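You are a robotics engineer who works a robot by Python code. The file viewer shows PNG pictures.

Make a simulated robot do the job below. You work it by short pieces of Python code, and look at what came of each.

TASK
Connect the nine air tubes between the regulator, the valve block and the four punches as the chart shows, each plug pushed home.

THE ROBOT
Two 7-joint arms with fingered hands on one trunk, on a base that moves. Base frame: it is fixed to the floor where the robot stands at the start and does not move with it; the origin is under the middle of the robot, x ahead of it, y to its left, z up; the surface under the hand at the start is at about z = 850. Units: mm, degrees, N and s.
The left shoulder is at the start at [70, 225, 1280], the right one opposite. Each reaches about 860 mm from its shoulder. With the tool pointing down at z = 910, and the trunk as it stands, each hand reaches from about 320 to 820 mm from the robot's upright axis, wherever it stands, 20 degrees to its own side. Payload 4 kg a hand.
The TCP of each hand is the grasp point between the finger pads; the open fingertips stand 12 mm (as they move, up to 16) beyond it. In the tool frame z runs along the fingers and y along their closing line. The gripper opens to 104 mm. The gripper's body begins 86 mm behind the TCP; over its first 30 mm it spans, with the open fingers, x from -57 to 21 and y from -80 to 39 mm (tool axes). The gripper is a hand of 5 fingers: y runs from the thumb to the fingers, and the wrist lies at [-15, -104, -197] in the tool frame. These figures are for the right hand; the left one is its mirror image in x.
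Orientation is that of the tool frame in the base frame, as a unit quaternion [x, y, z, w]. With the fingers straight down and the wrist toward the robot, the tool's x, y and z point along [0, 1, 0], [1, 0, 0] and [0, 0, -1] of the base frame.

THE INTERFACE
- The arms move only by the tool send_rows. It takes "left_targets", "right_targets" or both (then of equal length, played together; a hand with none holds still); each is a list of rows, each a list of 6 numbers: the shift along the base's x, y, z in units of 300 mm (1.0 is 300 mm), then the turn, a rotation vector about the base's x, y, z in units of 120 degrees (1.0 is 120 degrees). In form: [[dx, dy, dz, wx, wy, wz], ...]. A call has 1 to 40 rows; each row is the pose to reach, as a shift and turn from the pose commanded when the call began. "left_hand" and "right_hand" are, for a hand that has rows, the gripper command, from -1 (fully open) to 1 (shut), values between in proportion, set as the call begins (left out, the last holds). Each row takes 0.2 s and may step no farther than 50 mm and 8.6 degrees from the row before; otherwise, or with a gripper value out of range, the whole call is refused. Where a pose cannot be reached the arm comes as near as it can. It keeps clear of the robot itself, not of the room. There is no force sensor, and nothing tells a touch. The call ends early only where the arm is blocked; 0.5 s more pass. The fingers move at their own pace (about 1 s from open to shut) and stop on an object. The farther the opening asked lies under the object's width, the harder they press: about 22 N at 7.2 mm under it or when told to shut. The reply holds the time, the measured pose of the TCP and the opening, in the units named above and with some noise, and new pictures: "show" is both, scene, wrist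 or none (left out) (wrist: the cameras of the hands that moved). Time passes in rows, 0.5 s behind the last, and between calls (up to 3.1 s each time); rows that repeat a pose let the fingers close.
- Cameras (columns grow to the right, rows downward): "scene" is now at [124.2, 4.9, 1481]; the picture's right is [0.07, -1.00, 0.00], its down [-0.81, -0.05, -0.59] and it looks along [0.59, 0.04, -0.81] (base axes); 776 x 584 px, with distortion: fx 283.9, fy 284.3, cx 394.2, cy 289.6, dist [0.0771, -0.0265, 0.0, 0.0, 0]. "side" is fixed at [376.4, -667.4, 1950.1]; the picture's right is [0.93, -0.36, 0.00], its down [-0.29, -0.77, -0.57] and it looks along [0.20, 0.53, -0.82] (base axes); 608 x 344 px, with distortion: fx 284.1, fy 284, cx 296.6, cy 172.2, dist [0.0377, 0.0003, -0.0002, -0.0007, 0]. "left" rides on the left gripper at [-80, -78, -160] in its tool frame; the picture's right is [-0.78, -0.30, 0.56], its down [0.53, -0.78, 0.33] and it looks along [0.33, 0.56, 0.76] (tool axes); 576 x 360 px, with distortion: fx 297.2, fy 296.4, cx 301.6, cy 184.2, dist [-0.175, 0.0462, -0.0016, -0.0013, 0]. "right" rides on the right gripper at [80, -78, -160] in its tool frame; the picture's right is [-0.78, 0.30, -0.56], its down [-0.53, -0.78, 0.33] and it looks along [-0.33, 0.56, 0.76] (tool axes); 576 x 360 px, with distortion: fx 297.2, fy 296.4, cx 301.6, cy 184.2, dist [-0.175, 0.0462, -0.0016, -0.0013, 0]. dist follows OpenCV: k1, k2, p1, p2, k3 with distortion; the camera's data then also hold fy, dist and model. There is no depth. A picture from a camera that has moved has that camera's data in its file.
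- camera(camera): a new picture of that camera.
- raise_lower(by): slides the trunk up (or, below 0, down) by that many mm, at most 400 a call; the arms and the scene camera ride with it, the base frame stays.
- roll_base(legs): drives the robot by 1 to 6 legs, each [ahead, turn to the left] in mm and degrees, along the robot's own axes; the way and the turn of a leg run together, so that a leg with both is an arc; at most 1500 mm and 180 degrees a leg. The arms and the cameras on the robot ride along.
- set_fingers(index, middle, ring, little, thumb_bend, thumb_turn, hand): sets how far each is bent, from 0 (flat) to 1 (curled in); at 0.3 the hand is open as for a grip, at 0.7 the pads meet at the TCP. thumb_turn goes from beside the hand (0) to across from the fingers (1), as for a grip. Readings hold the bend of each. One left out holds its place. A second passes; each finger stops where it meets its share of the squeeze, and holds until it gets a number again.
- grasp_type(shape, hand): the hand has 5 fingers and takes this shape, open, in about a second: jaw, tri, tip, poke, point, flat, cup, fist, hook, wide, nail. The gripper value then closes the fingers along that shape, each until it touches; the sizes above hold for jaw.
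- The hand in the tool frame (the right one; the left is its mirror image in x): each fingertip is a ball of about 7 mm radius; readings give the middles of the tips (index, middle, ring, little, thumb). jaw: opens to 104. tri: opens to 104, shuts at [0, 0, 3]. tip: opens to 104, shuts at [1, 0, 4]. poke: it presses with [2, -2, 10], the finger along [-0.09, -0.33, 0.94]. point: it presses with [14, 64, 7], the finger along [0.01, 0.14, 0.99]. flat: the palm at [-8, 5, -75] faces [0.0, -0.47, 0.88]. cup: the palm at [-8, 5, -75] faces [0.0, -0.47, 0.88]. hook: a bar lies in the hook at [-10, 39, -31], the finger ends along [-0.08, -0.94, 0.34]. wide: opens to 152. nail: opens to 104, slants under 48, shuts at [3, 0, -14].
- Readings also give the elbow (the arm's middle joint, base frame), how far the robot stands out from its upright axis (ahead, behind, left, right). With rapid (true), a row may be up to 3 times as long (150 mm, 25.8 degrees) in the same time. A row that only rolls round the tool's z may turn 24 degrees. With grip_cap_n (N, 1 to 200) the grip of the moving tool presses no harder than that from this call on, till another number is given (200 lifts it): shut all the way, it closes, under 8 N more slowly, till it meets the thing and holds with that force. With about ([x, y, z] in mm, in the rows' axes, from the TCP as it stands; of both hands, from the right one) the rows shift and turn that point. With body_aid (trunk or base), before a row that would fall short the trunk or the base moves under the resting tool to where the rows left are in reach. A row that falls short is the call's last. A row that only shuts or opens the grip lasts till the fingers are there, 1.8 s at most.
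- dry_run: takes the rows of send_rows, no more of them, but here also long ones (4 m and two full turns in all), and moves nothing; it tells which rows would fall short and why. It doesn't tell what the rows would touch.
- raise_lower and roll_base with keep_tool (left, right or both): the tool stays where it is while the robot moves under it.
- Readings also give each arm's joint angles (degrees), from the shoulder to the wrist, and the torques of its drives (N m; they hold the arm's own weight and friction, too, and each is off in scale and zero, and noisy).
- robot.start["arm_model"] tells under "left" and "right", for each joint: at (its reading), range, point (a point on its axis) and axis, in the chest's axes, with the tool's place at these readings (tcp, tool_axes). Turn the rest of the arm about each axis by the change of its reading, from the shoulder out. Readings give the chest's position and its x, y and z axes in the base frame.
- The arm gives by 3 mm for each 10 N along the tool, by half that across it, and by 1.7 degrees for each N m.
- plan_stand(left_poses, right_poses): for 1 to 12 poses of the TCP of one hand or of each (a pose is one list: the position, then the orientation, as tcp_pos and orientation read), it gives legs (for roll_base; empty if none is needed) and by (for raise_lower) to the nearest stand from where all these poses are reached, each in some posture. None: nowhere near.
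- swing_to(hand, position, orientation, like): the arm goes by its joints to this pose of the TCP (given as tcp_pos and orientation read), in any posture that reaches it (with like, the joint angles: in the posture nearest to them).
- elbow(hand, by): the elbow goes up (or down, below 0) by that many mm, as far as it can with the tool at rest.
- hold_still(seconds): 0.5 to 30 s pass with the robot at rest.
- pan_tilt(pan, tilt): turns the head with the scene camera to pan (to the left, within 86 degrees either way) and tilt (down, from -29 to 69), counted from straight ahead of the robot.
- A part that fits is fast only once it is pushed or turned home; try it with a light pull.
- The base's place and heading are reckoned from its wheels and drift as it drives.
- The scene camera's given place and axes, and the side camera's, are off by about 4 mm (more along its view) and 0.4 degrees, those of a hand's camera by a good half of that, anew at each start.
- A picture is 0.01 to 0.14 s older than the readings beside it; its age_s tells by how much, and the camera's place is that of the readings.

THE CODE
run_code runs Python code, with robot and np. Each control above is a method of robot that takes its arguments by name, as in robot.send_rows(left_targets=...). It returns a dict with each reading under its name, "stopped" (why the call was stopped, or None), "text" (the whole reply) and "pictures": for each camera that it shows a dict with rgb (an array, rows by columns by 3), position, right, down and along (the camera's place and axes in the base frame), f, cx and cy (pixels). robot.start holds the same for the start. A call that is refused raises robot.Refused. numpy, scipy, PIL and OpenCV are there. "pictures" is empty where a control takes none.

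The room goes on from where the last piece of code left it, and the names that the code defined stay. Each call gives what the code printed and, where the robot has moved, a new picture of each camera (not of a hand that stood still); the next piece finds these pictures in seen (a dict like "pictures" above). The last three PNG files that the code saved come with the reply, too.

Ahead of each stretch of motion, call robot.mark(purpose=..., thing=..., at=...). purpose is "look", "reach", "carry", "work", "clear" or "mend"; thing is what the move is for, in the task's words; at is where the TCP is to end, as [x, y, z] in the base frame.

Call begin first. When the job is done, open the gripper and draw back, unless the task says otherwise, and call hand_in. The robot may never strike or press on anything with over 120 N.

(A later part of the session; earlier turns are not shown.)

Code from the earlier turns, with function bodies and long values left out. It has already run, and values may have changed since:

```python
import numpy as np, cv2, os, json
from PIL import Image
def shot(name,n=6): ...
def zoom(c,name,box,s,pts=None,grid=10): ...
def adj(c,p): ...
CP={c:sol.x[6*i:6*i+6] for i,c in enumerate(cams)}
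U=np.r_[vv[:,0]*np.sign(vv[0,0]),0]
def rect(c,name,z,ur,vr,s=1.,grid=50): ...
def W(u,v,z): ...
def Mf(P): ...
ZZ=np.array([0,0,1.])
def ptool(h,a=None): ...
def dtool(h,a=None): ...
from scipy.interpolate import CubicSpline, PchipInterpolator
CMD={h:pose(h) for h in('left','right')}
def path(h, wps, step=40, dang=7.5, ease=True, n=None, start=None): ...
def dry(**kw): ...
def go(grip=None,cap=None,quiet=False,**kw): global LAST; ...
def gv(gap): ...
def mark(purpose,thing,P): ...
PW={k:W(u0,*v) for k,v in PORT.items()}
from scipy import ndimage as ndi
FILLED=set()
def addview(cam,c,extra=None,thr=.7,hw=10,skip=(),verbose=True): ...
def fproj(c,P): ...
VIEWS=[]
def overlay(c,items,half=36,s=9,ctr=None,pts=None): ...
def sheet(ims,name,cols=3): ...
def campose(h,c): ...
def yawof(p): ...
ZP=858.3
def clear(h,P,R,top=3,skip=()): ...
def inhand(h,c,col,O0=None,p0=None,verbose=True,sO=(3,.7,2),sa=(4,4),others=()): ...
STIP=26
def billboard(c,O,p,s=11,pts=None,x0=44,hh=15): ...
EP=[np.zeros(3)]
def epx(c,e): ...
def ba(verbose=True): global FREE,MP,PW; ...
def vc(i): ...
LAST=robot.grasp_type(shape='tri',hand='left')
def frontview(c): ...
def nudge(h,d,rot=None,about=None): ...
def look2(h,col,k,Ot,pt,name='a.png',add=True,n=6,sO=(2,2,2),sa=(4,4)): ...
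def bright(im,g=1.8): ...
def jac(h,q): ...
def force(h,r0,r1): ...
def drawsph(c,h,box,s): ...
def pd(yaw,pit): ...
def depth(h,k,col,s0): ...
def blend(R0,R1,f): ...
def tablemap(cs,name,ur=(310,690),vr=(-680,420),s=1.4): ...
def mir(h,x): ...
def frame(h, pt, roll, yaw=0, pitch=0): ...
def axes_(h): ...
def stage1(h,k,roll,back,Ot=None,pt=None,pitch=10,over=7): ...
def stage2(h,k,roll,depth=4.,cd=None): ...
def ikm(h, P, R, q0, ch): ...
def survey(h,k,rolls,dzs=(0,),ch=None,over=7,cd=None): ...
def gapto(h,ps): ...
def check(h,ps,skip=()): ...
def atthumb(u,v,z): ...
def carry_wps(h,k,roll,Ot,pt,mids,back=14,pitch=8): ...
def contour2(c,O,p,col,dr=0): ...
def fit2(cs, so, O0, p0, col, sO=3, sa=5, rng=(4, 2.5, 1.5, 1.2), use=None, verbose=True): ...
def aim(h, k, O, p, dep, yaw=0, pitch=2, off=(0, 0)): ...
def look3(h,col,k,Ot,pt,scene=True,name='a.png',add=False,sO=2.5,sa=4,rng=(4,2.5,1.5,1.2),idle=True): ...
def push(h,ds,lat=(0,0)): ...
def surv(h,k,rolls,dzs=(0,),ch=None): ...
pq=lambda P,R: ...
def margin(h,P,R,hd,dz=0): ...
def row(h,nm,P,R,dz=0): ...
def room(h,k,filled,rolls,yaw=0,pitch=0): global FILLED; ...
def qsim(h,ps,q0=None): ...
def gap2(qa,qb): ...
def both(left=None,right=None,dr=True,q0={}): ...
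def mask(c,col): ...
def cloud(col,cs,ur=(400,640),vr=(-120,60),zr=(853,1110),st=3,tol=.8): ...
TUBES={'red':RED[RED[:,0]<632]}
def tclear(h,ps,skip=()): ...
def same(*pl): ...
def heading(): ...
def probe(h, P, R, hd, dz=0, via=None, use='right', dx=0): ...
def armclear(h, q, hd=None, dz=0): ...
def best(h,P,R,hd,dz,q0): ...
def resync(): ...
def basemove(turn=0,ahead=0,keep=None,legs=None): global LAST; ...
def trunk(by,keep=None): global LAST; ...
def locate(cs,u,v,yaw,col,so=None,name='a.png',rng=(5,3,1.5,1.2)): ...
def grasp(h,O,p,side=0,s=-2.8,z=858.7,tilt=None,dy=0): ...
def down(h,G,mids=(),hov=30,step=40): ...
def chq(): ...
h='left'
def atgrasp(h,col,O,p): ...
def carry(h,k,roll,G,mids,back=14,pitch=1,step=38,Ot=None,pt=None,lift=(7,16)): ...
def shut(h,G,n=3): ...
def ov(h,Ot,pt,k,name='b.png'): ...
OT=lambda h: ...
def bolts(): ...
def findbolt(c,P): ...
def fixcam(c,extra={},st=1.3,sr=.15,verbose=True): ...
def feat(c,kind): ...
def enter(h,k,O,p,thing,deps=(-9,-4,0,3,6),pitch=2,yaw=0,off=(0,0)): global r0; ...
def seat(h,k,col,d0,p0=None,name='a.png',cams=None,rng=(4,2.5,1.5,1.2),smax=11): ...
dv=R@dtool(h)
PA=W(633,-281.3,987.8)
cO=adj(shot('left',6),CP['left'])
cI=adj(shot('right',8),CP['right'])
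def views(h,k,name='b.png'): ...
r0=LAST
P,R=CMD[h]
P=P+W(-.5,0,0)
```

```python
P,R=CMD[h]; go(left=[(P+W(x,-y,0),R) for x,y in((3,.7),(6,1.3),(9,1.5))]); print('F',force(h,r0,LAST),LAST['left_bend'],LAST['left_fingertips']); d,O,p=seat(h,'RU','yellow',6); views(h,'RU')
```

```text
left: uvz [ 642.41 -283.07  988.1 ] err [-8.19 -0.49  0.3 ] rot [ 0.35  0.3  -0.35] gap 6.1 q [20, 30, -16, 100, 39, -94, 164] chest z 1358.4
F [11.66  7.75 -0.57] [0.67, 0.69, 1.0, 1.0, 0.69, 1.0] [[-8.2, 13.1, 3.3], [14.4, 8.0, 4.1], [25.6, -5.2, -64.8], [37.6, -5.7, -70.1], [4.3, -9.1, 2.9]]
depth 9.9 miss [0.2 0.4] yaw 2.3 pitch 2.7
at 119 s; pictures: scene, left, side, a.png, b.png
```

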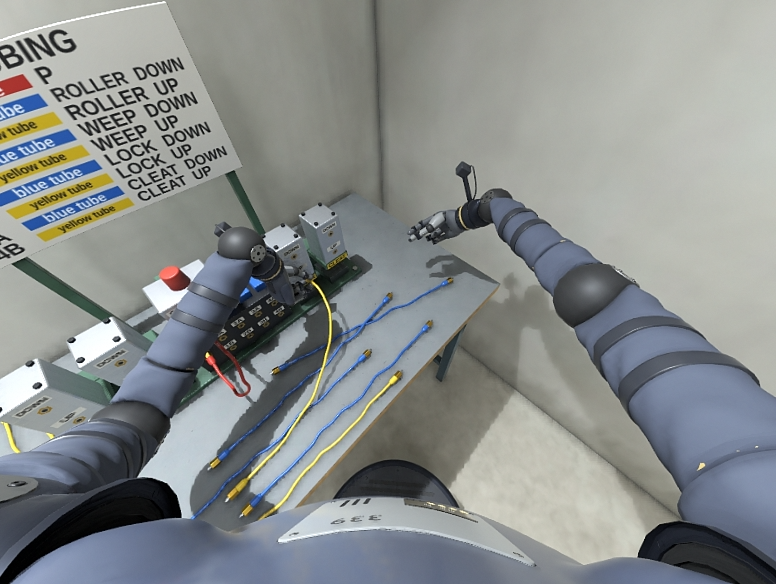

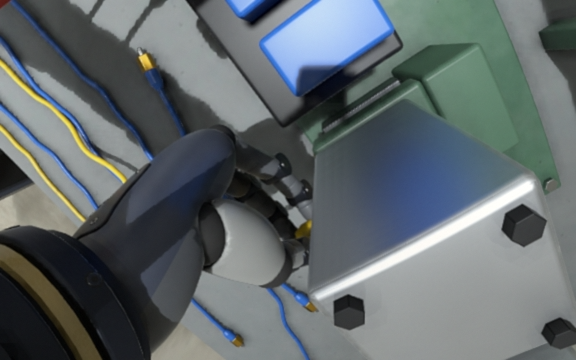

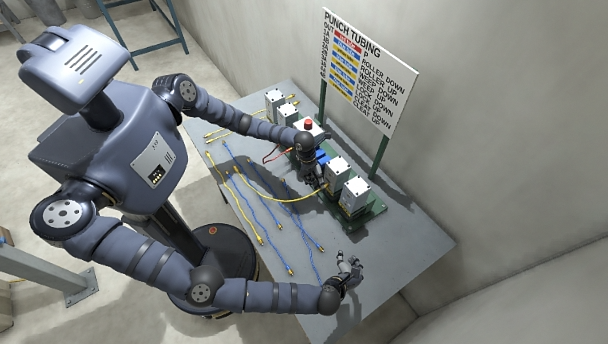

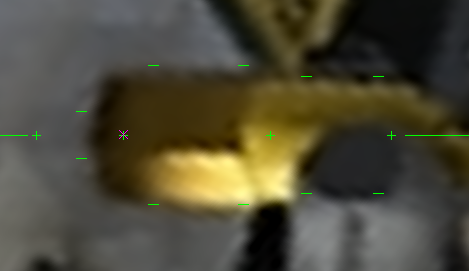

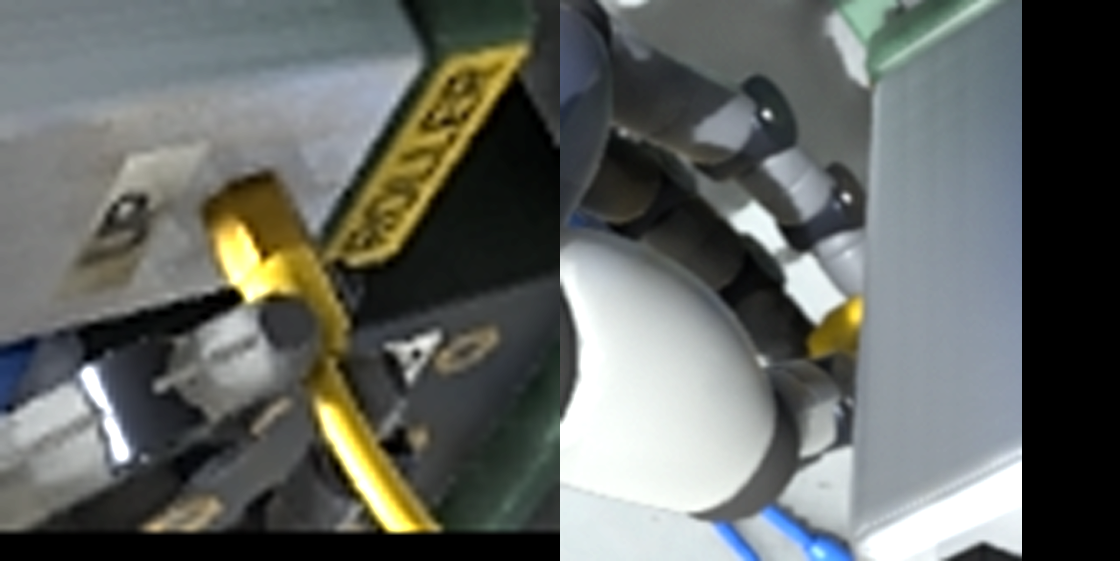

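```python
P,R=CMD[h]; mark('work','yellow tube, light pull at ROLLER UP',P-17*U); go(left=[(P+W(-8,.7,0),R),(P+W(-17,1.2,0),R)]); print('F',force(h,r0,LAST),LAST['left_fingertips']); d,O,p=seat(h,'RU','yellow',9.5,name='b.png')
cS=adj(shot('scene',10),CP['scene']); O,p=locate([cS],521,-449,-80,'blue')
Image.fromarray(bright(rect(cS,None,ZP,(310,640),(-680,200),1.6,50),1.2)).save('c.png')
```

```text
left: uvz [ 638.03 -281.03  988.3 ] err [4.45 0.38 0.5 ] rot [ 0.23 -0.31  0.48] gap 6.1 q [19, 30, -16, 103, 38, -94, 166] chest z 1357.8
F [-8.94 -3.23 -0.88] [[-9.6, 11.9, 2.8], [14.4, 8.0, 4.1], [25.4, -3.4, -64.5], [37.6, -5.7, -70.1], [4.3, -9.1, 2.9]]
depth 9.7 miss [0.1 0.2] yaw -0.2 pitch -0.0
plug [ 519.81 -445.5   858.28] yaw -80.3 pitch -0.3 x [-3.65 -0.57 -0.02 -0.25 -0.29  0.2 ] sd [0.57 0.36 0.3  2.02 0.99] n [31] cost 16.9
at 120 s; pictures: scene, right, side, b.png, a.png, c.png
```

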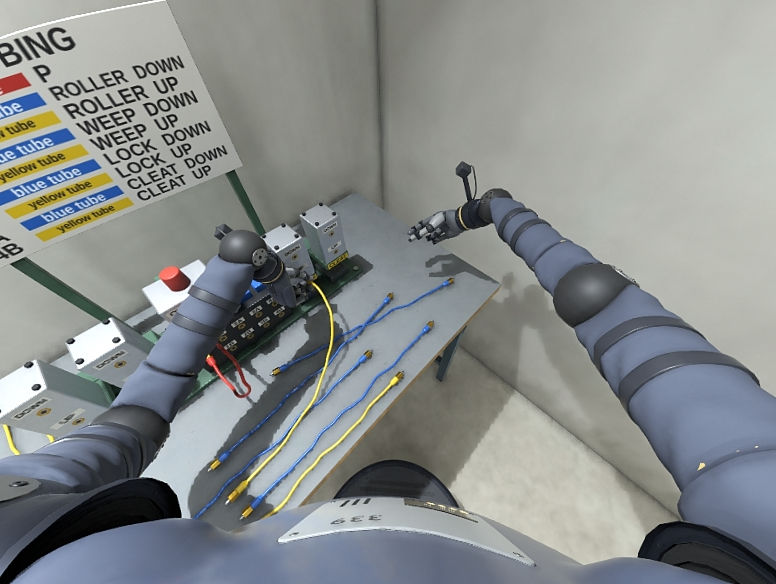

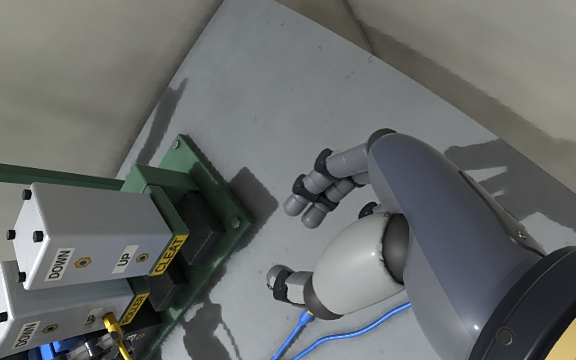

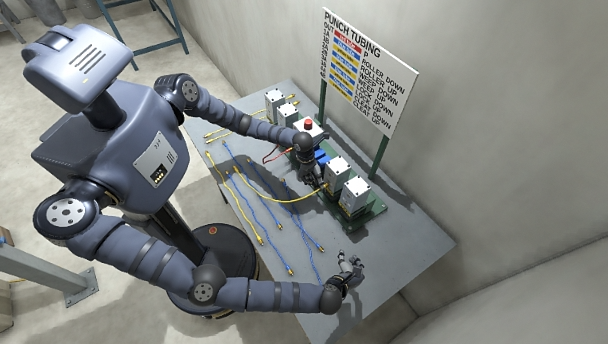

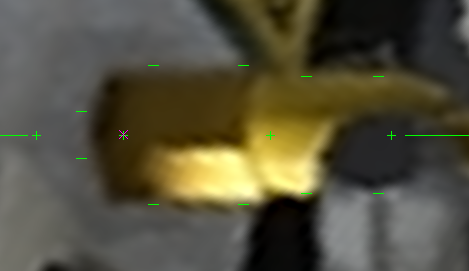

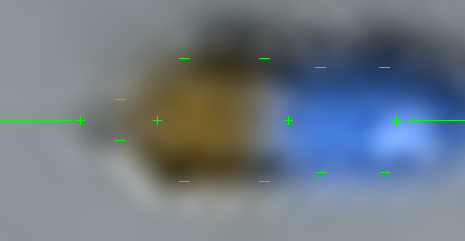

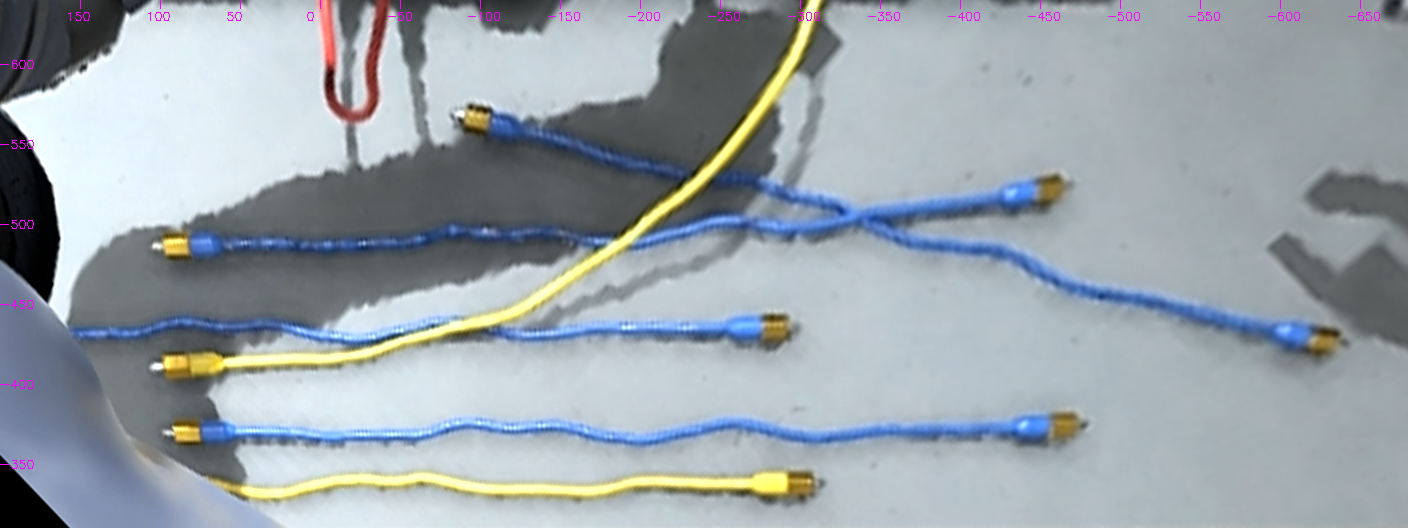

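```python
FILLED.add('RU')
def poly(*pts,n=60):
    pts=np.array(pts,float); t=np.r_[0,np.cumsum(np.linalg.norm(np.diff(pts,axis=0),axis=1))]; return PchipInterpolator(t,pts)(np.linspace(0,t[-1],n))
def shape3(col,cs,**kw):
    G=cloud(col,cs,**kw); return G
cD=adj(shot('side',8),CP['side']); i=addview('side',shot('side',8),hw=8,verbose=False); VIEWS.pop(i)
Gy=cloud('yellow',[cS,epx(cD,EP[0])],ur=(425,630),vr=(-340,-60),zr=(853,1010),tol=1.2)
for u in range(425,630,25):
    g=Gy[(Gy[:,0]>=u)&(Gy[:,0]<u+25)]
    if len(g): print(g.mean(0).round(),len(g),end='; ')
TUBES['y3']=Gy
SG_=-13; G=grasp(h,O,p,side=5.5,s=SG_,z=860)
P0,R0=CMD[h]; wl=[(P0-R0[:,2]*36-3*U,R0),(W(590,-275,1050),blend(R0,G[1],.35)),(W(535,-395,985),blend(R0,G[1],.85))]
pl=[(P0-R0[:,2]*.5,R0)]+path(h,wl+[(G[0]+ZZ*28,G[1])]); qs=both(pl+[G]); print(tclear(h,pl[3:]))
```

```text
[ 438. -167.  878.] 928; [ 465. -177.  900.] 1333; [ 486. -209.  911.] 1753; [ 511. -236.  922.] 1658; [ 537. -263.  953.] 884; [ 562. -244.  947.] 703; [ 587. -281.  977.] 628; [ 613. -286.  989.] 617; [ 627. -279.  985.] 103; left 18 margin 8 end q [  62    2 -105   56   38  -82  134] clear (-3.6, 'plugRU', 24)
arms apart 49 at 16
['every row is in reach']
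{'red': (97, 0), 'y3': (21, 5)}
at 120 s; pictures: scene, side
```

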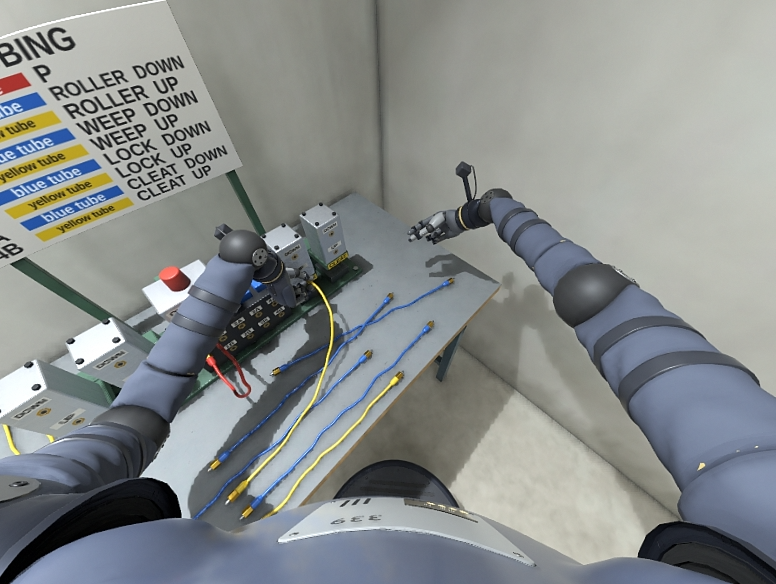

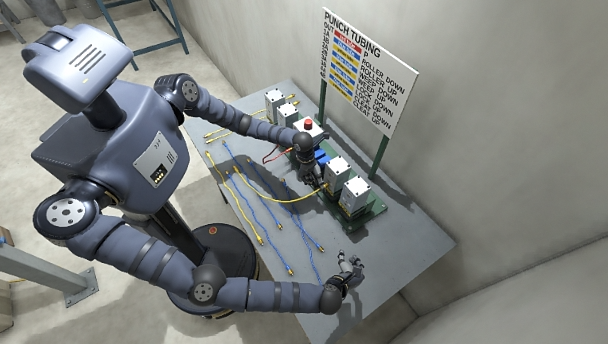

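```python
mark('clear','yellow tube, plug at ROLLER UP',pl[3][0]); mark('reach','blue tube for ROLLER DOWN, right plug',G[0]); go(left=pl,grip=gv(28))
O,p=atgrasp(h,'blue',O,p)
```

```text
left: uvz [ 522.69 -433.11  886.5 ] err [-0.14 -2.04 -1.5 ] rot [ 0.02 -0.31 -0.08] gap 27.0 q [50, 4, -76, 61, 14, -92, 120] chest z 1359.2
plug [ 520.99 -445.33  858.3 ] yaw -78.8 in hand [11.64 -4.45 26.36] [1.61 0.15] tips z [np.float64(881.8), np.float64(880.3), np.float64(881.3)]
at 125 s; pictures: scene, left, side, a.png
```

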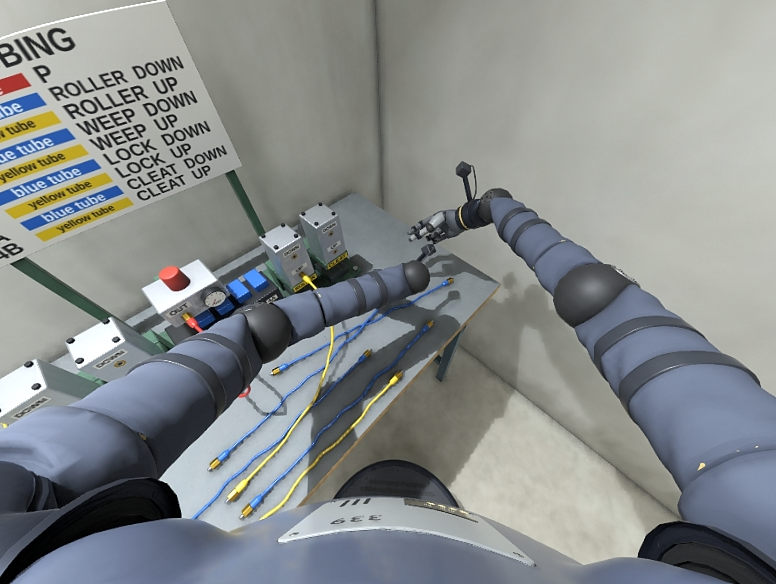

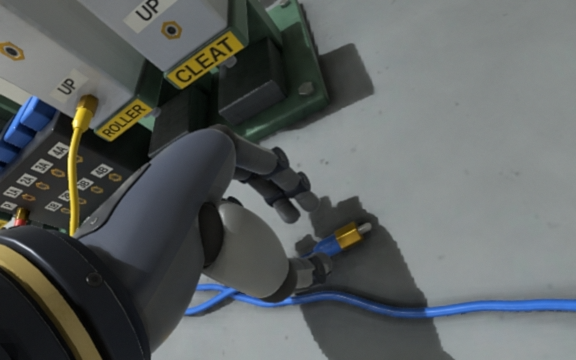

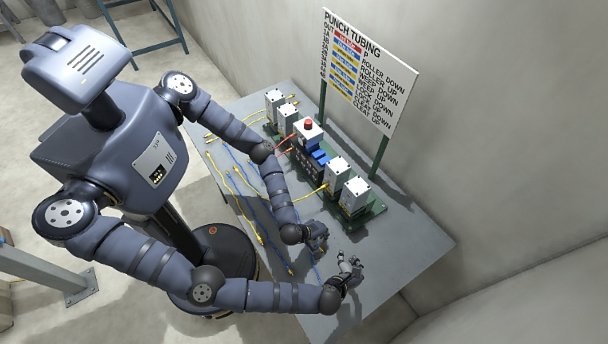

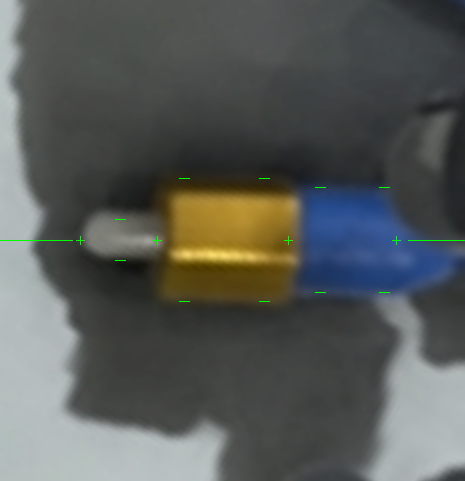

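```python
def pick(h,col,O,p,s=-13.5,side=5.5,draw=5.,z=860.,tilt=None,dy=0,thing=None):
    G=grasp(h,O,p,side=side,s=s,z=z,tilt=tilt,dy=dy); P0,R0=CMD[h]
    go(**{h:[((P0+G[0])/2*[1,1,0]*0+G[0]*[1,1,0]+ZZ*(z+(P0[2]-z)*f),G[1]) for f in(.5,.15,0)]})
    G2=(G[0]-draw*G[1][:,1],G[1]); go(**{h:[G2]*3},grip=1); print(LAST[h+'_bend'],LAST[h+'_fingertips'])
    return G2
G2=pick(h,'blue',O,p)
c0=shot(h,4); mark('carry','blue tube, plug to ROLLER DOWN',PW['RD']-50*U); go(left=[(G2[0]+ZZ*z,G2[1]) for z in(7,15,24)]); print(LAST['left_fingertips'])
c1=shot(h,6); Ot,pt,O,p=inhand(h,c1,'blue',np.array([13.5,0,4])@axes_(h),sO=(3,3,1),sa=(8,4))
sheet([bright(zoom(c,None,(240,140,390,290),5,grid=0),1.5) for c in(c0,c1)],'a.png',2)
```

```text
left: uvz [ 523.23 -431.08  863.1 ] err [-0.31 -0.75  3.1 ] rot [ 0.15 -0.23  0.17] gap 27.6 q [49, 2, -76, 54, 12, -88, 121] chest z 1359.3
left: uvz [ 516.69 -433.45  863.3 ] err [-1.95 -2.15  3.39] rot [-0.01 -0.23  0.16] gap 8.3 q [48, 1, -76, 55, 12, -89, 121] chest z 1359.1
[0.68, 0.67, 0.95, 0.96, 0.66, 1.0] [[-9.5, 9.1, 3.8], [8.0, 11.5, 3.6], [25.0, -6.7, -55.8], [36.1, -7.1, -62.0], [-0.9, -15.2, 3.2]]
left: uvz [ 517.11 -432.93  882.7 ] err [-1.53 -1.62 -1.21] rot [ 0.15 -0.23  0.17] gap 6.6 q [49, 3, -75, 59, 12, -93, 121] chest z 1358.1
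[[-8.1, 8.8, 4.9], [10.2, 7.9, 2.6], [25.6, -7.2, -60.9], [34.7, -8.3, -66.8], [0.5, -13.0, 3.2]]
plug [ 518.14 -444.49  876.75] yaw -82.1 pitch -6.8 x [-2.22 -1.44  0.32 -3.52  6.65 -0.21] sd [0.25 0.45 0.97 0.72 1.26] n [32] cost 19.0
left in hand (p,y,d): joint [11.28 -1.44  4.32] dir deg [-3.49  6.6 ] | index [8.57 8.8  4.03] middle [-9.87  7.9   3.65] thumb [ -0.16 -13.     3.23]
at 128 s; pictures: scene, left, side, a.png
```

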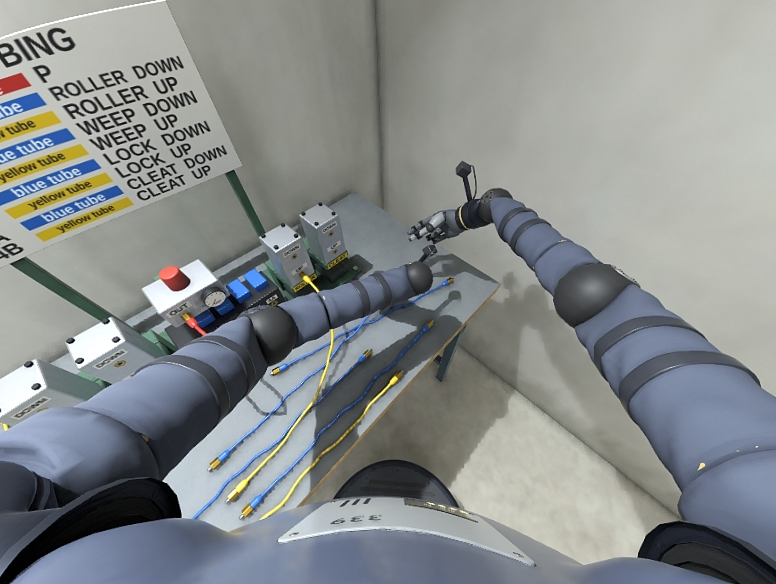

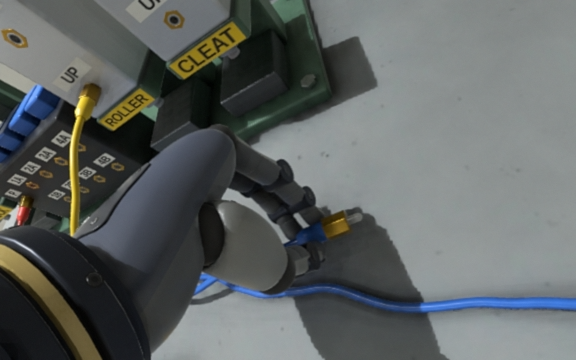

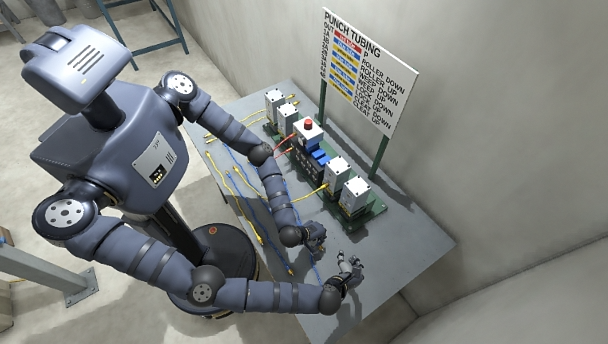

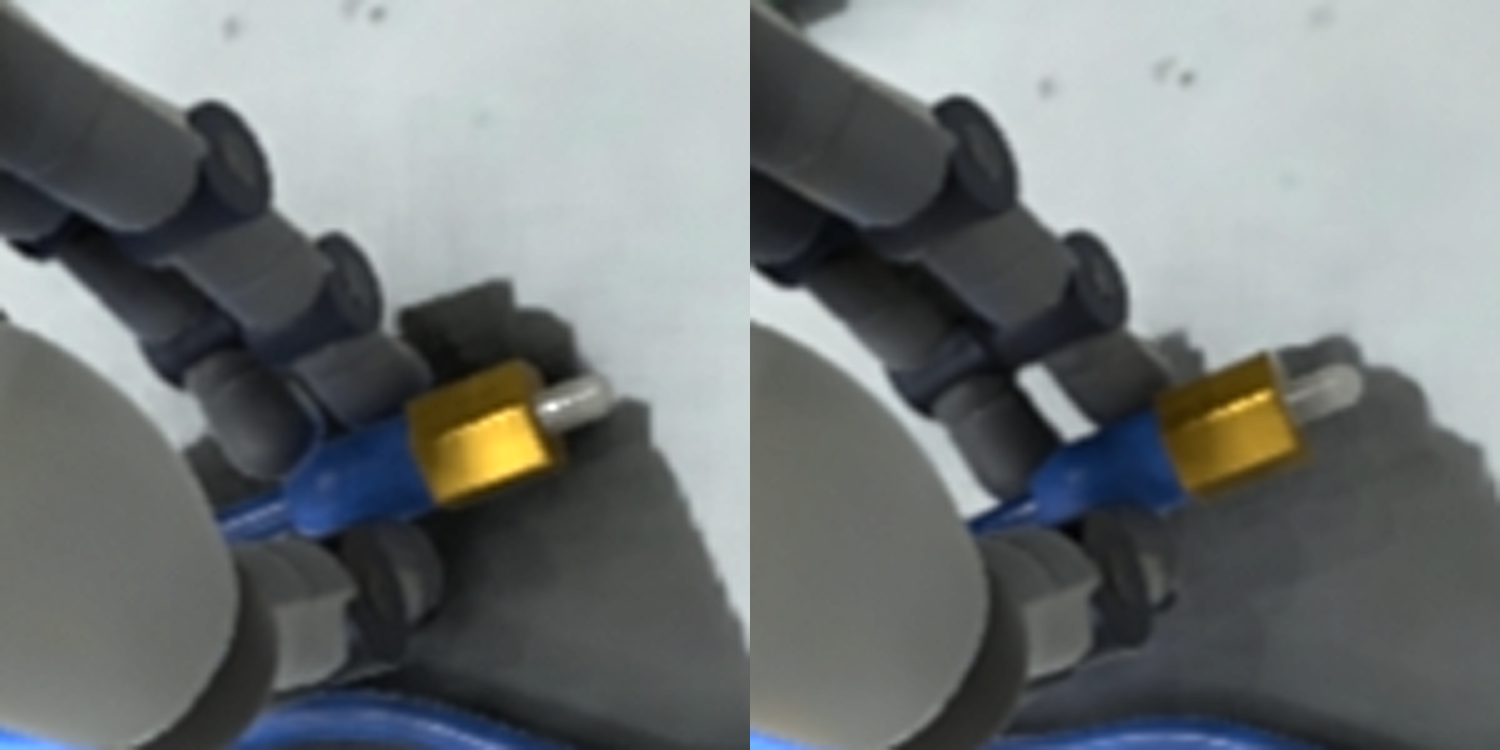

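```python
def look3(h,col,k,Ot,pt,scene=True,name='a.png',add=False,sO=2.5,sa=5,rng=(4,2.5,1.5,1.2),idle=True,smax=-5):
    o='left' if h=='right' else 'right'; c1=shot(h,6); c0=adj(c1,CP[h]); ii=[]; so=[]; use=[None]
    if idle: ii.append(addview(o,shot(o,8),hw=4,verbose=False,skip=() if add else (k,))); so.append(.4); use.append(None)
    if scene: ii.append(addview('scene',shot('scene',8),hw=4,verbose=False,skip=() if add else (k,))); so.append(.8); use.append(lambda s:s<smax)
    ba(False); c0=adj(c1,CP[h]); cF,n=fixcam(c0,verbose=False); cs=[cF]+[vc(i) for i in ii]; so=[.7 if n else 1.5]+so; P,R=campose(h,c1); P=P+cF['position']-c0['position']
    O,p,Os=fit2(cs,so,P+R@Ot,R@pt,col,sO,sa,rng,use,verbose=False); Ot=R.T@(O-P); pt=R.T@p; ax=axes_(h)
    print('tip-port',Mf(O+p*STIP-PW[k]),'yaw %.1f pitch %.1f'%(yawof(p),np.degrees(np.arcsin(p[2]))),'| in hand',ax@Ot,np.degrees(ax@pt)[1:],'| shifts',[round(float(np.linalg.norm(x-O)),1) for x in Os],'bolts',n,Mf(cF['position']-c0['position']),'ports',[len(VIEWS[i]['obs']) for i in ii])
    sheet([billboard(c,x,p,pts=[PW[k]],x0=46,s=8,hh=17) for c,x in zip(cs,Os)],name,3)
    if not add:
        for i in ii[::-1]: VIEWS.pop(i)
    return Ot,pt,O,p
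ps=carry(h,'RD',62,CMD[h],[(530,-435,935,-68,12,0),(570,-365,1020,-30,42,0)],Ot=Ot,pt=ptool(h),lift=(8,),back=15)
qs=both(ps); print(tclear(h,ps))
mark('carry','blue tube, plug to ROLLER DOWN',ps[-1][0]); go(left=ps); print(LAST['left_fingertips'])
ov(h,Ot,pt,'RD'); Ot,pt,O,p=look3(h,'blue','RD',Ot,pt,add=True,sa=8)
```

```text
left 16 margin 11 end q [  14   17   -1  115   29 -103  158] clear (37.1, 'plugRU', 22)
arms apart 41 at 1
['every row is in reach']
{'red': (116, 15), 'y3': (13, 12)}
left: uvz [ 616.77 -280.44 1050.  ] err [ 0.4  -0.17 -0.22] rot [ 0.22 -0.29  0.28] gap 3.3 q [16, 30, -11, 115, 38, -95, 170] chest z 1359.0
[[-10.1, 7.4, 3.5], [9.7, 8.2, 4.7], [24.5, -4.1, -66.2], [37.3, -5.8, -71.3], [0.7, -13.2, 3.1]]
tip-port [-15.18  -9.58  -0.81] yaw -16.2 pitch -4.6 | in hand [12.19 -3.62  4.11] [-2.49 16.93] | shifts [0.8, 0.3, 1.1] bolts 5 [ 0.89 -0.05  0.16] ports [4, 12]
at 131 s; pictures: scene, left, side, b.png, a.png
```

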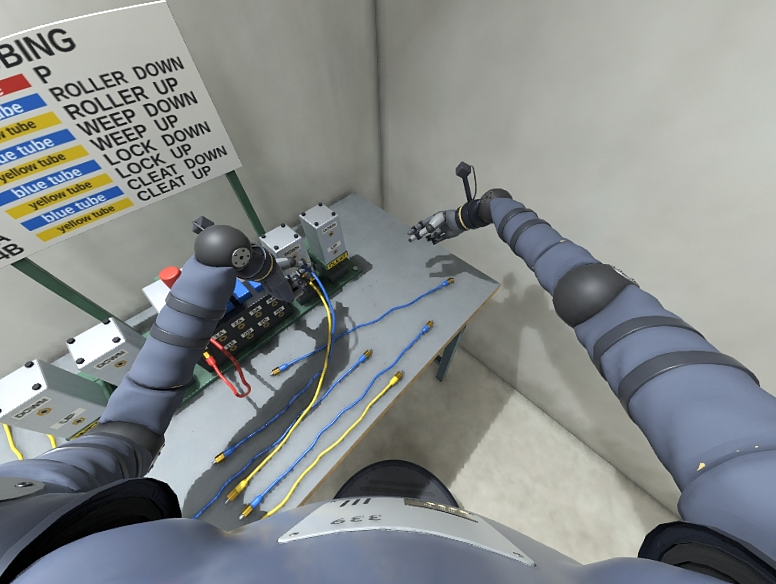

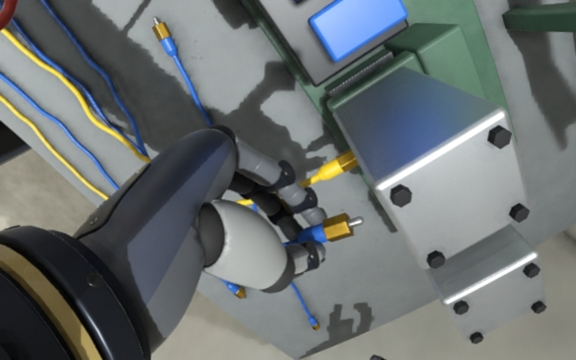

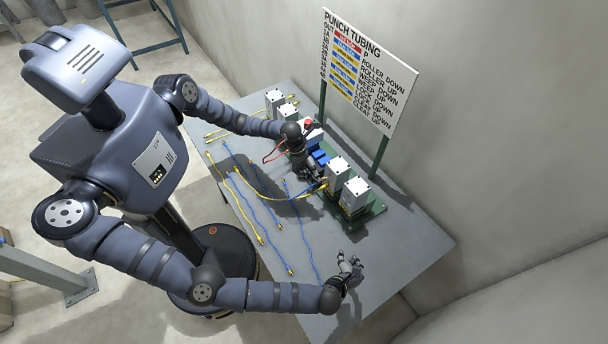

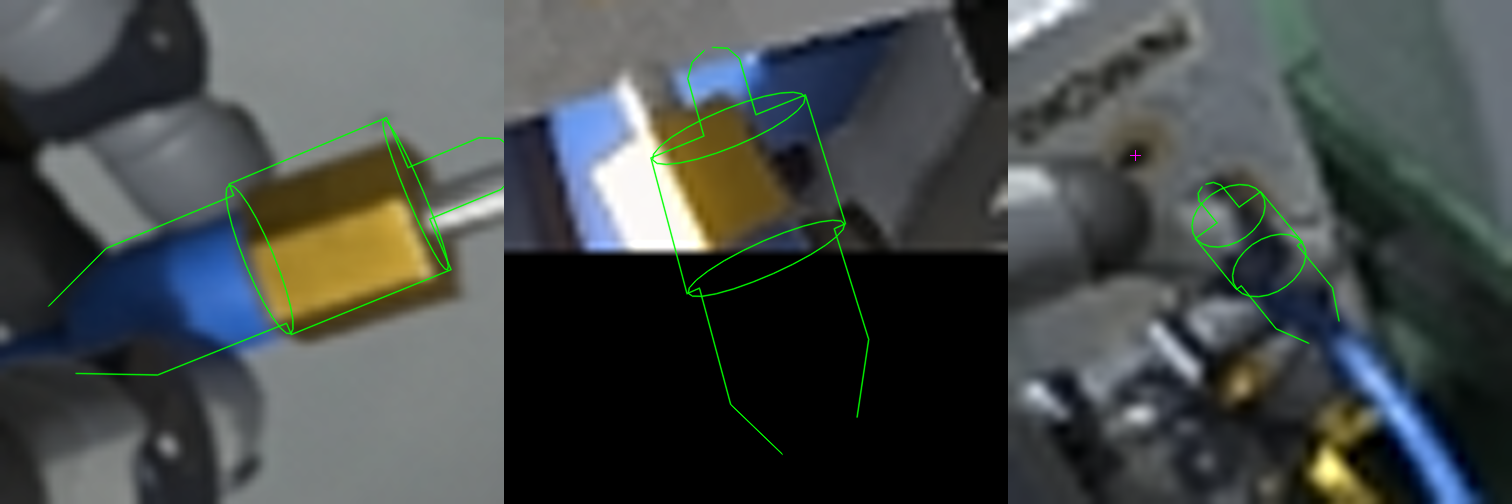

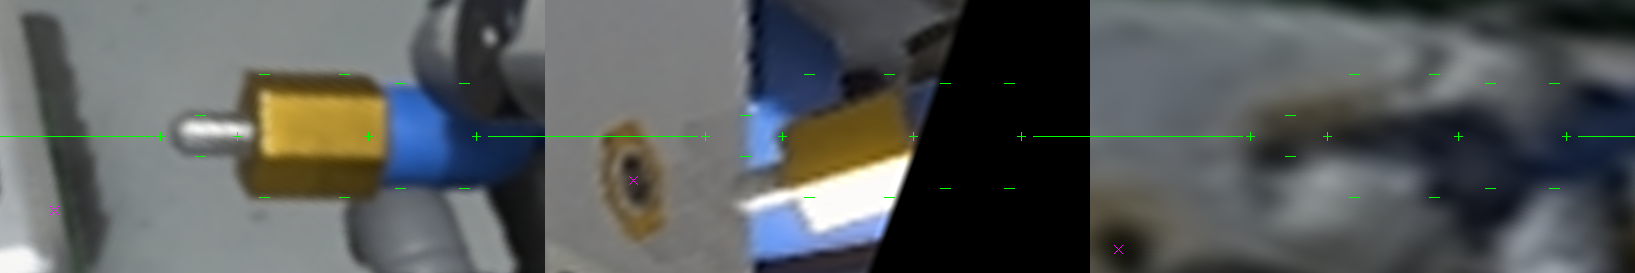

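```python
def coarse(cs,O0,p0,col,dO=(4,5,5),da=(14,22),axes=None,wts=None,seed=0):
    rs=np.random.RandomState(seed); wts=[1]*len(cs) if wts is None else wts
    if axes is None: e2=np.cross(ZZ,p0); e2/=np.linalg.norm(e2); axes=np.array([p0,e2,np.cross(p0,e2)])
    F=[{k:ndi.gaussian_filter(np.clip(feat(c,k),0,.16),.7) for k in('brass',col)} for c in cs]
    S=[(s,r,'brass',w) for s in(2,6,10,14) for r,w in((0,1),(5,1),(-5,1),(10,-1),(-10,-1))]+[(s,r,col,w) for s in(-3,-8,-13) for r,w in((0,1),(4,1),(-4,1),(9,-1),(-9,-1))]+[(21,r,'brass',-1.5) for r in(-5.5,5.5)]+[(-25,0,col,1),(-31,0,col,.5),(-24,6,col,-1),(-24,-6,col,-1)]
    sc=np.r_[dO,da]
    def un(X):
        p=p0+np.tan(np.radians(X[:,3:4]))*axes[1]+np.tan(np.radians(X[:,4:5]))*axes[2]; return O0+X[:,:3]@axes,p/np.linalg.norm(p,axis=1)[:,None]
    def score(X):
        O,p=un(X); t=-.05*((X/sc)**2).sum(1)
        for c,f,wc in zip(cs,F,wts):
            n=np.cross(p,O-c['position']); n/=np.linalg.norm(n,axis=1)[:,None]
            for s,r,k,w in S:
                uv=fproj(c,O+p*s+n*r); t=t+wc*w*ndi.map_coordinates(f[k],[uv[:,1],uv[:,0]],order=1,cval=.05)
        return t
    X=rs.randn(6000,5)*sc*.7
    for it in range(7):
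        t=score(X); E=X[np.argsort(-t)[:60]]; X=np.r_[E,E[rs.randint(60,size=2000)]+rs.randn(2000,5)*sc*.25*.7**it]
    O,p=un(X[:1]); return O[0],p[0]
def look3(h,col,k,Ot,pt,scene=False,name='a.png',add=False,idle=True,smax=-5,search=True,dO=(3,3,4),da=(10,18)):
    o='left' if h=='right' else 'right'; c1=shot(h,6); ii=[]; so=[]; use=[None]
    if idle: ii.append(addview(o,shot(o,8),hw=4,verbose=False,skip=() if add else (k,))); so.append(.4); use.append(None)
    ii.append(addview('scene',shot('scene',8),hw=4,verbose=False,skip=() if add else (k,))); so.append(.8); use.append((lambda s:s<smax) if scene else (lambda s:False))
    ba(False); c0=adj(c1,CP[h]); cF,n=fixcam(c0,verbose=False); cs=[cF]+[vc(i) for i in ii]; so=[.7 if n else 1.5]+so; P,R=campose(h,c1); P=P+cF['position']-c0['position']; ax=axes_(h)
    O,p=P+R@Ot,R@pt
    if search:
        a2=R@ax[1]; a2=a2-p*(a2@p); a2/=np.linalg.norm(a2); O,p=coarse(cs,O,p,col,dO,da,np.array([p,a2,np.cross(p,a2)]),[1,1,.3][:len(cs)])
    O,p,Os=fit2(cs,so,O,p,col,2,4,(2.5,1.5,1.2),use,verbose=False); Ot=R.T@(O-P); pt=R.T@p
    print('tip-port',Mf(O+p*STIP-PW[k]),'yaw %.1f pitch %.1f'%(yawof(p),np.degrees(np.arcsin(p[2]))),'| in hand',ax@Ot,np.degrees(np.arcsin(ax@pt))[1:],'| shifts',[round(float(np.linalg.norm(x-O)),1) for x in Os],'bolts',n,Mf(cF['position']-c0['position']),'ports',[len(VIEWS[i]['obs']) for i in ii])
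    sheet([billboard(c,x,p,pts=[PW[k]],x0=46,s=8,hh=17) for c,x in zip(cs,Os)],name,3)
    if not add:
        for i in ii[::-1]: VIEWS.pop(i)
    return Ot,pt,O,p
Ot,pt,O,p=look3(h,'blue','RD',np.array([12,-3,4])@axes_(h),ptool(h))
```

```text
tip-port [-15.2   -3.71   5.32] yaw -6.1 pitch 8.0 | in hand [11.51 -3.31  2.7 ] [-8.92  2.26] | shifts [0.9, 0.4, 0.0] bolts 5 [ 0.97 -0.08  0.24] ports [3, 12]
at 131 s; pictures: a.png
```

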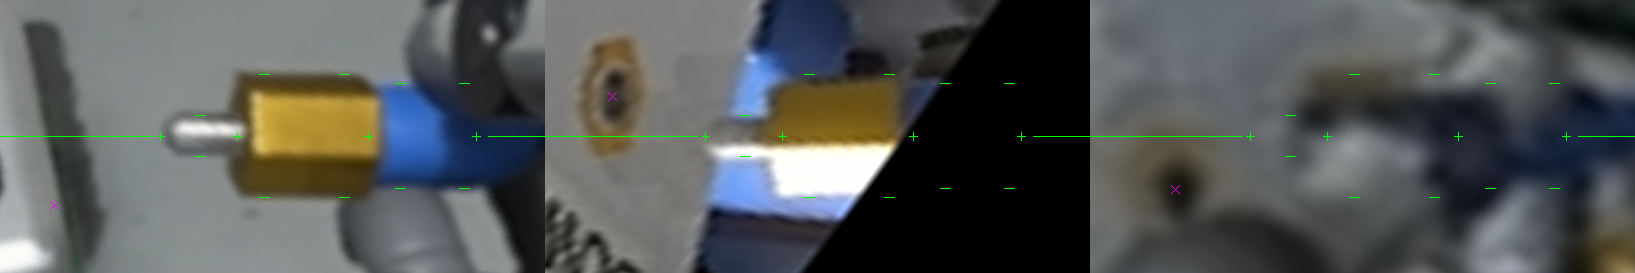

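```python
tg=aim(h,'RD',O,p,-3,yaw=-1,pitch=3,off=(0,-.5)); ps=path(h,[tg],n=3); print(dry(left=ps+[(tg[0]+25*U,tg[1])]).split('\n')[0],clear(h,tg[0]+15*U,tg[1]))
mark('carry','blue tube, plug to ROLLER DOWN',tg[0]); go(left=ps)
Ot,pt,O,p=look3(h,'blue','RD',Ot,pt,dO=(2,2,2),da=(5,8))
```

```text
every row is in reach [(13.3, 'R', 32), (34.7, 'plugRU', 24), (45.4, 'block', 20)]
left: uvz [ 625.61 -280.9  1048.  ] err [-1.92 -0.69  0.29] rot [ 0.24 -0.3  -0.01] gap 3.3 q [17, 26, -6, 112, 38, -99, 170] chest z 1358.8
tip-port [-3.55  0.05 -0.8 ] yaw -0.2 pitch 4.5 | in hand [11.56 -3.09  3.5 ] [-9.81  0.81] | shifts [0.5, 0.2, 0.0] bolts 5 [ 0.    0.56 -0.53] ports [3, 12]
at 132 s; pictures: scene, left, side, a.png
```

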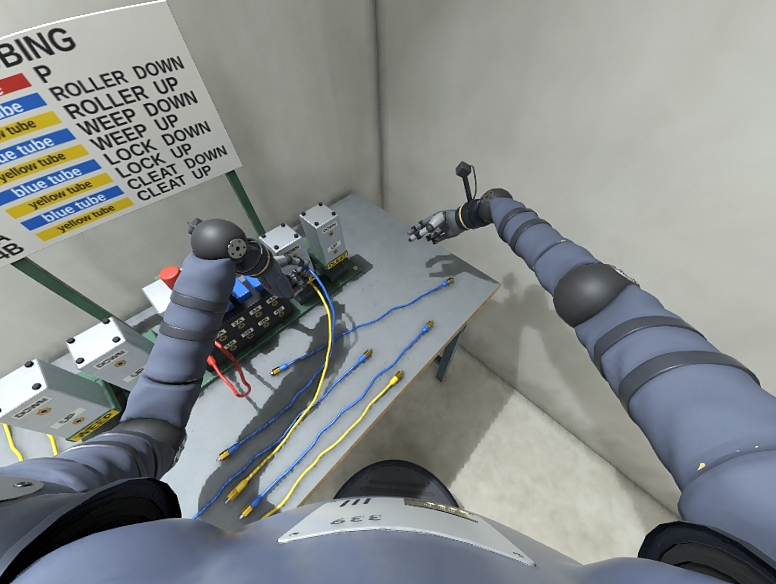

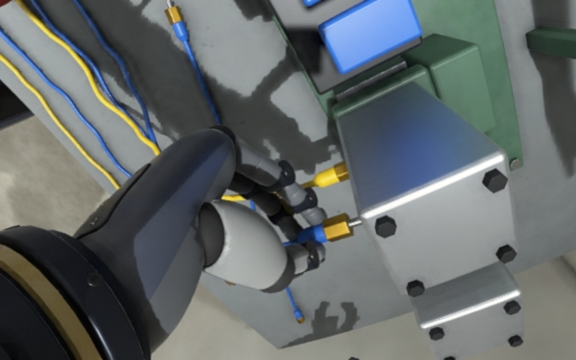

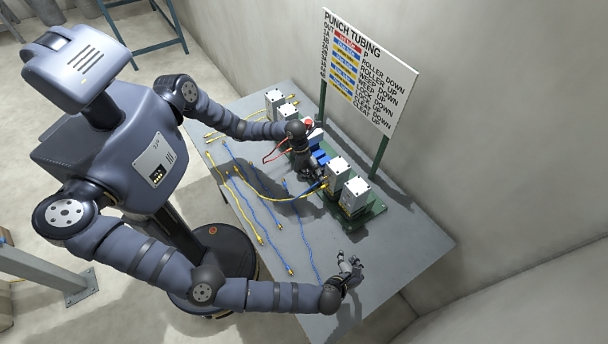

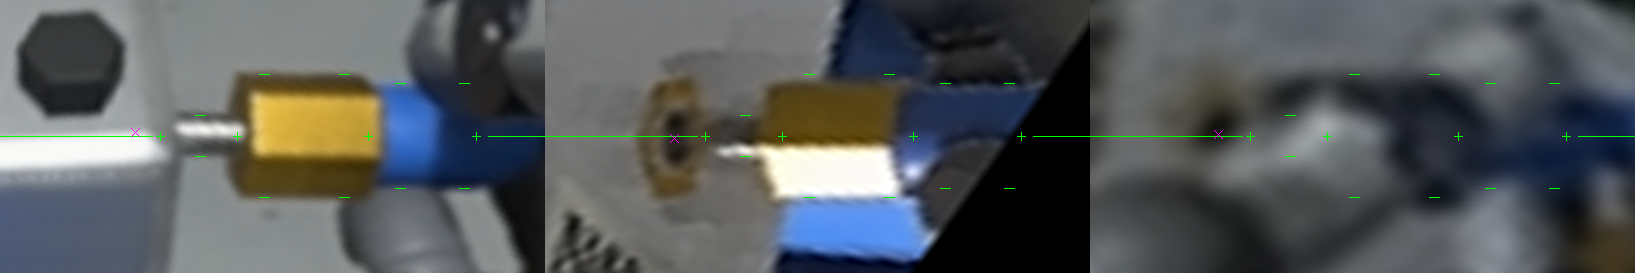

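```python
enter(h,'RD',O,p,'blue tube, plug into ROLLER DOWN',deps=(0,3,6,9),pitch=3.5,off=(0,-.5)); d,O,p=seat(h,'RD','blue',4,cams=['left','right']); views(h,'RD')
```

```text
left: uvz [ 635.5 -280.1 1048.9] err [-4.52  0.32  0.26] rot [ 0.22  0.19 -0.01] gap 2.0 q [18, 26, -5, 110, 40, -100, 169] chest z 1358.7
F [4.82 2.3  0.04] [[-8.2, 7.3, 3.4], [9.7, 8.2, 4.7], [24.5, -4.1, -66.2], [37.3, -5.8, -71.3], [1.5, -11.9, 3.2]]
depth 4.9 miss [ 0.2 -0.2] yaw 0.3 pitch 3.5
at 134 s; pictures: scene, left, side, a.png, b.png
```

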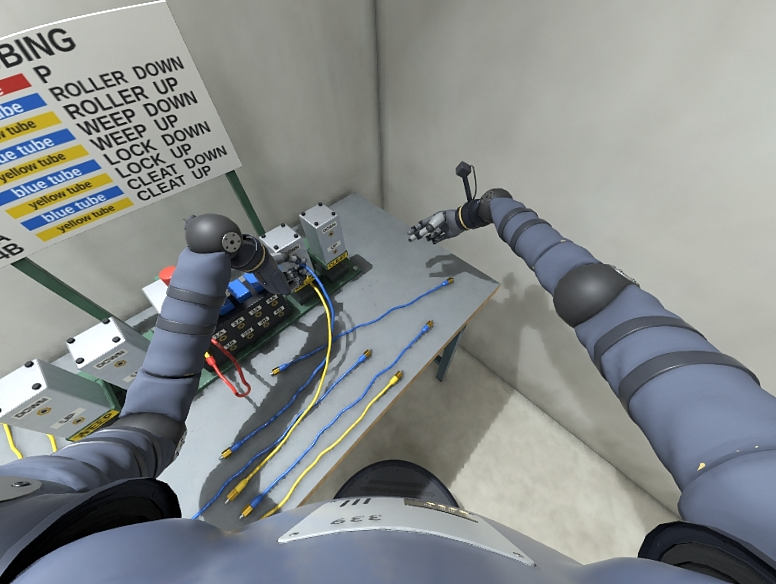

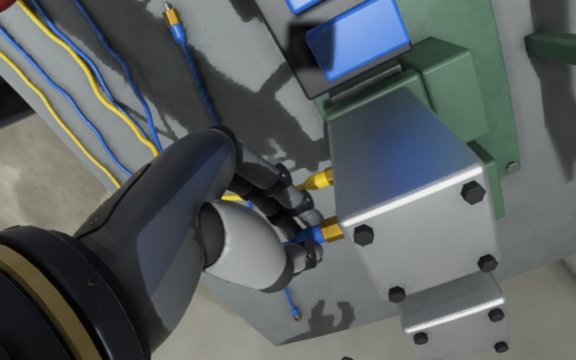

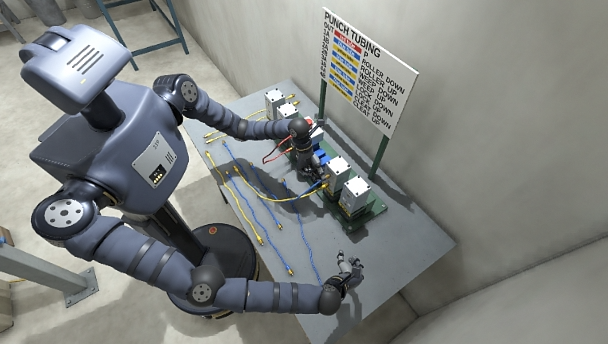

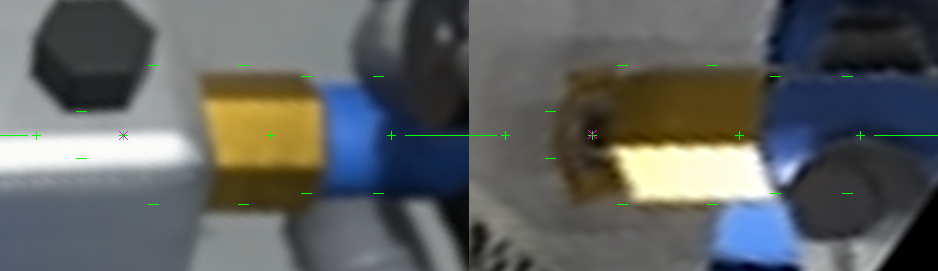

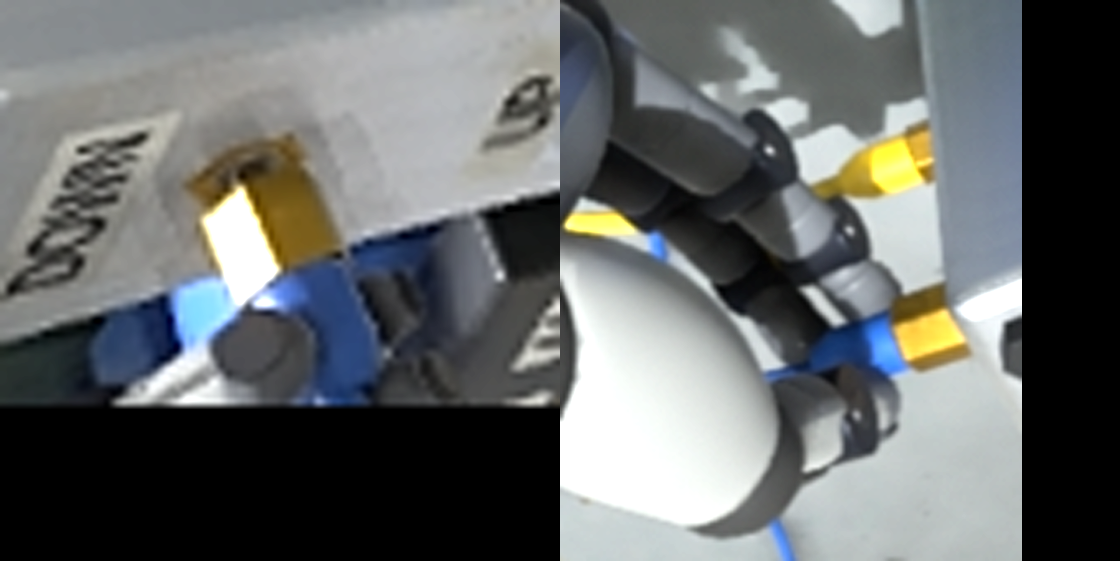

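```python
def press(h,k,col,ds=(3,6,9,12),cams=None):
    P,R=CMD[h]; go(**{h:[(P+x*U,R) for x in ds]}); print('F',force(h,r0,LAST),LAST[h+'_fingertips']); return seat(h,k,col,8,cams=cams)
d,O,p=press(h,'RD','blue',cams=['left','right'])
```

```text
left: uvz [ 642.7 -282.  1048.3] err [-9.4  -1.73 -0.34] rot [ 0.27  0.37 -0.39] gap 1.8 q [19, 26, -5, 108, 40, -99, 168] chest z 1358.3
F [9.55 8.66 2.17] [[-6.2, 8.2, 4.9], [11.3, 8.1, 4.6], [24.5, -4.1, -66.2], [37.3, -5.8, -71.3], [3.3, -12.0, 3.6]]
depth 9.8 miss [ 0.1 -0.1] yaw 0.9 pitch 4.6
at 135 s; pictures: scene, left, side, a.png
```

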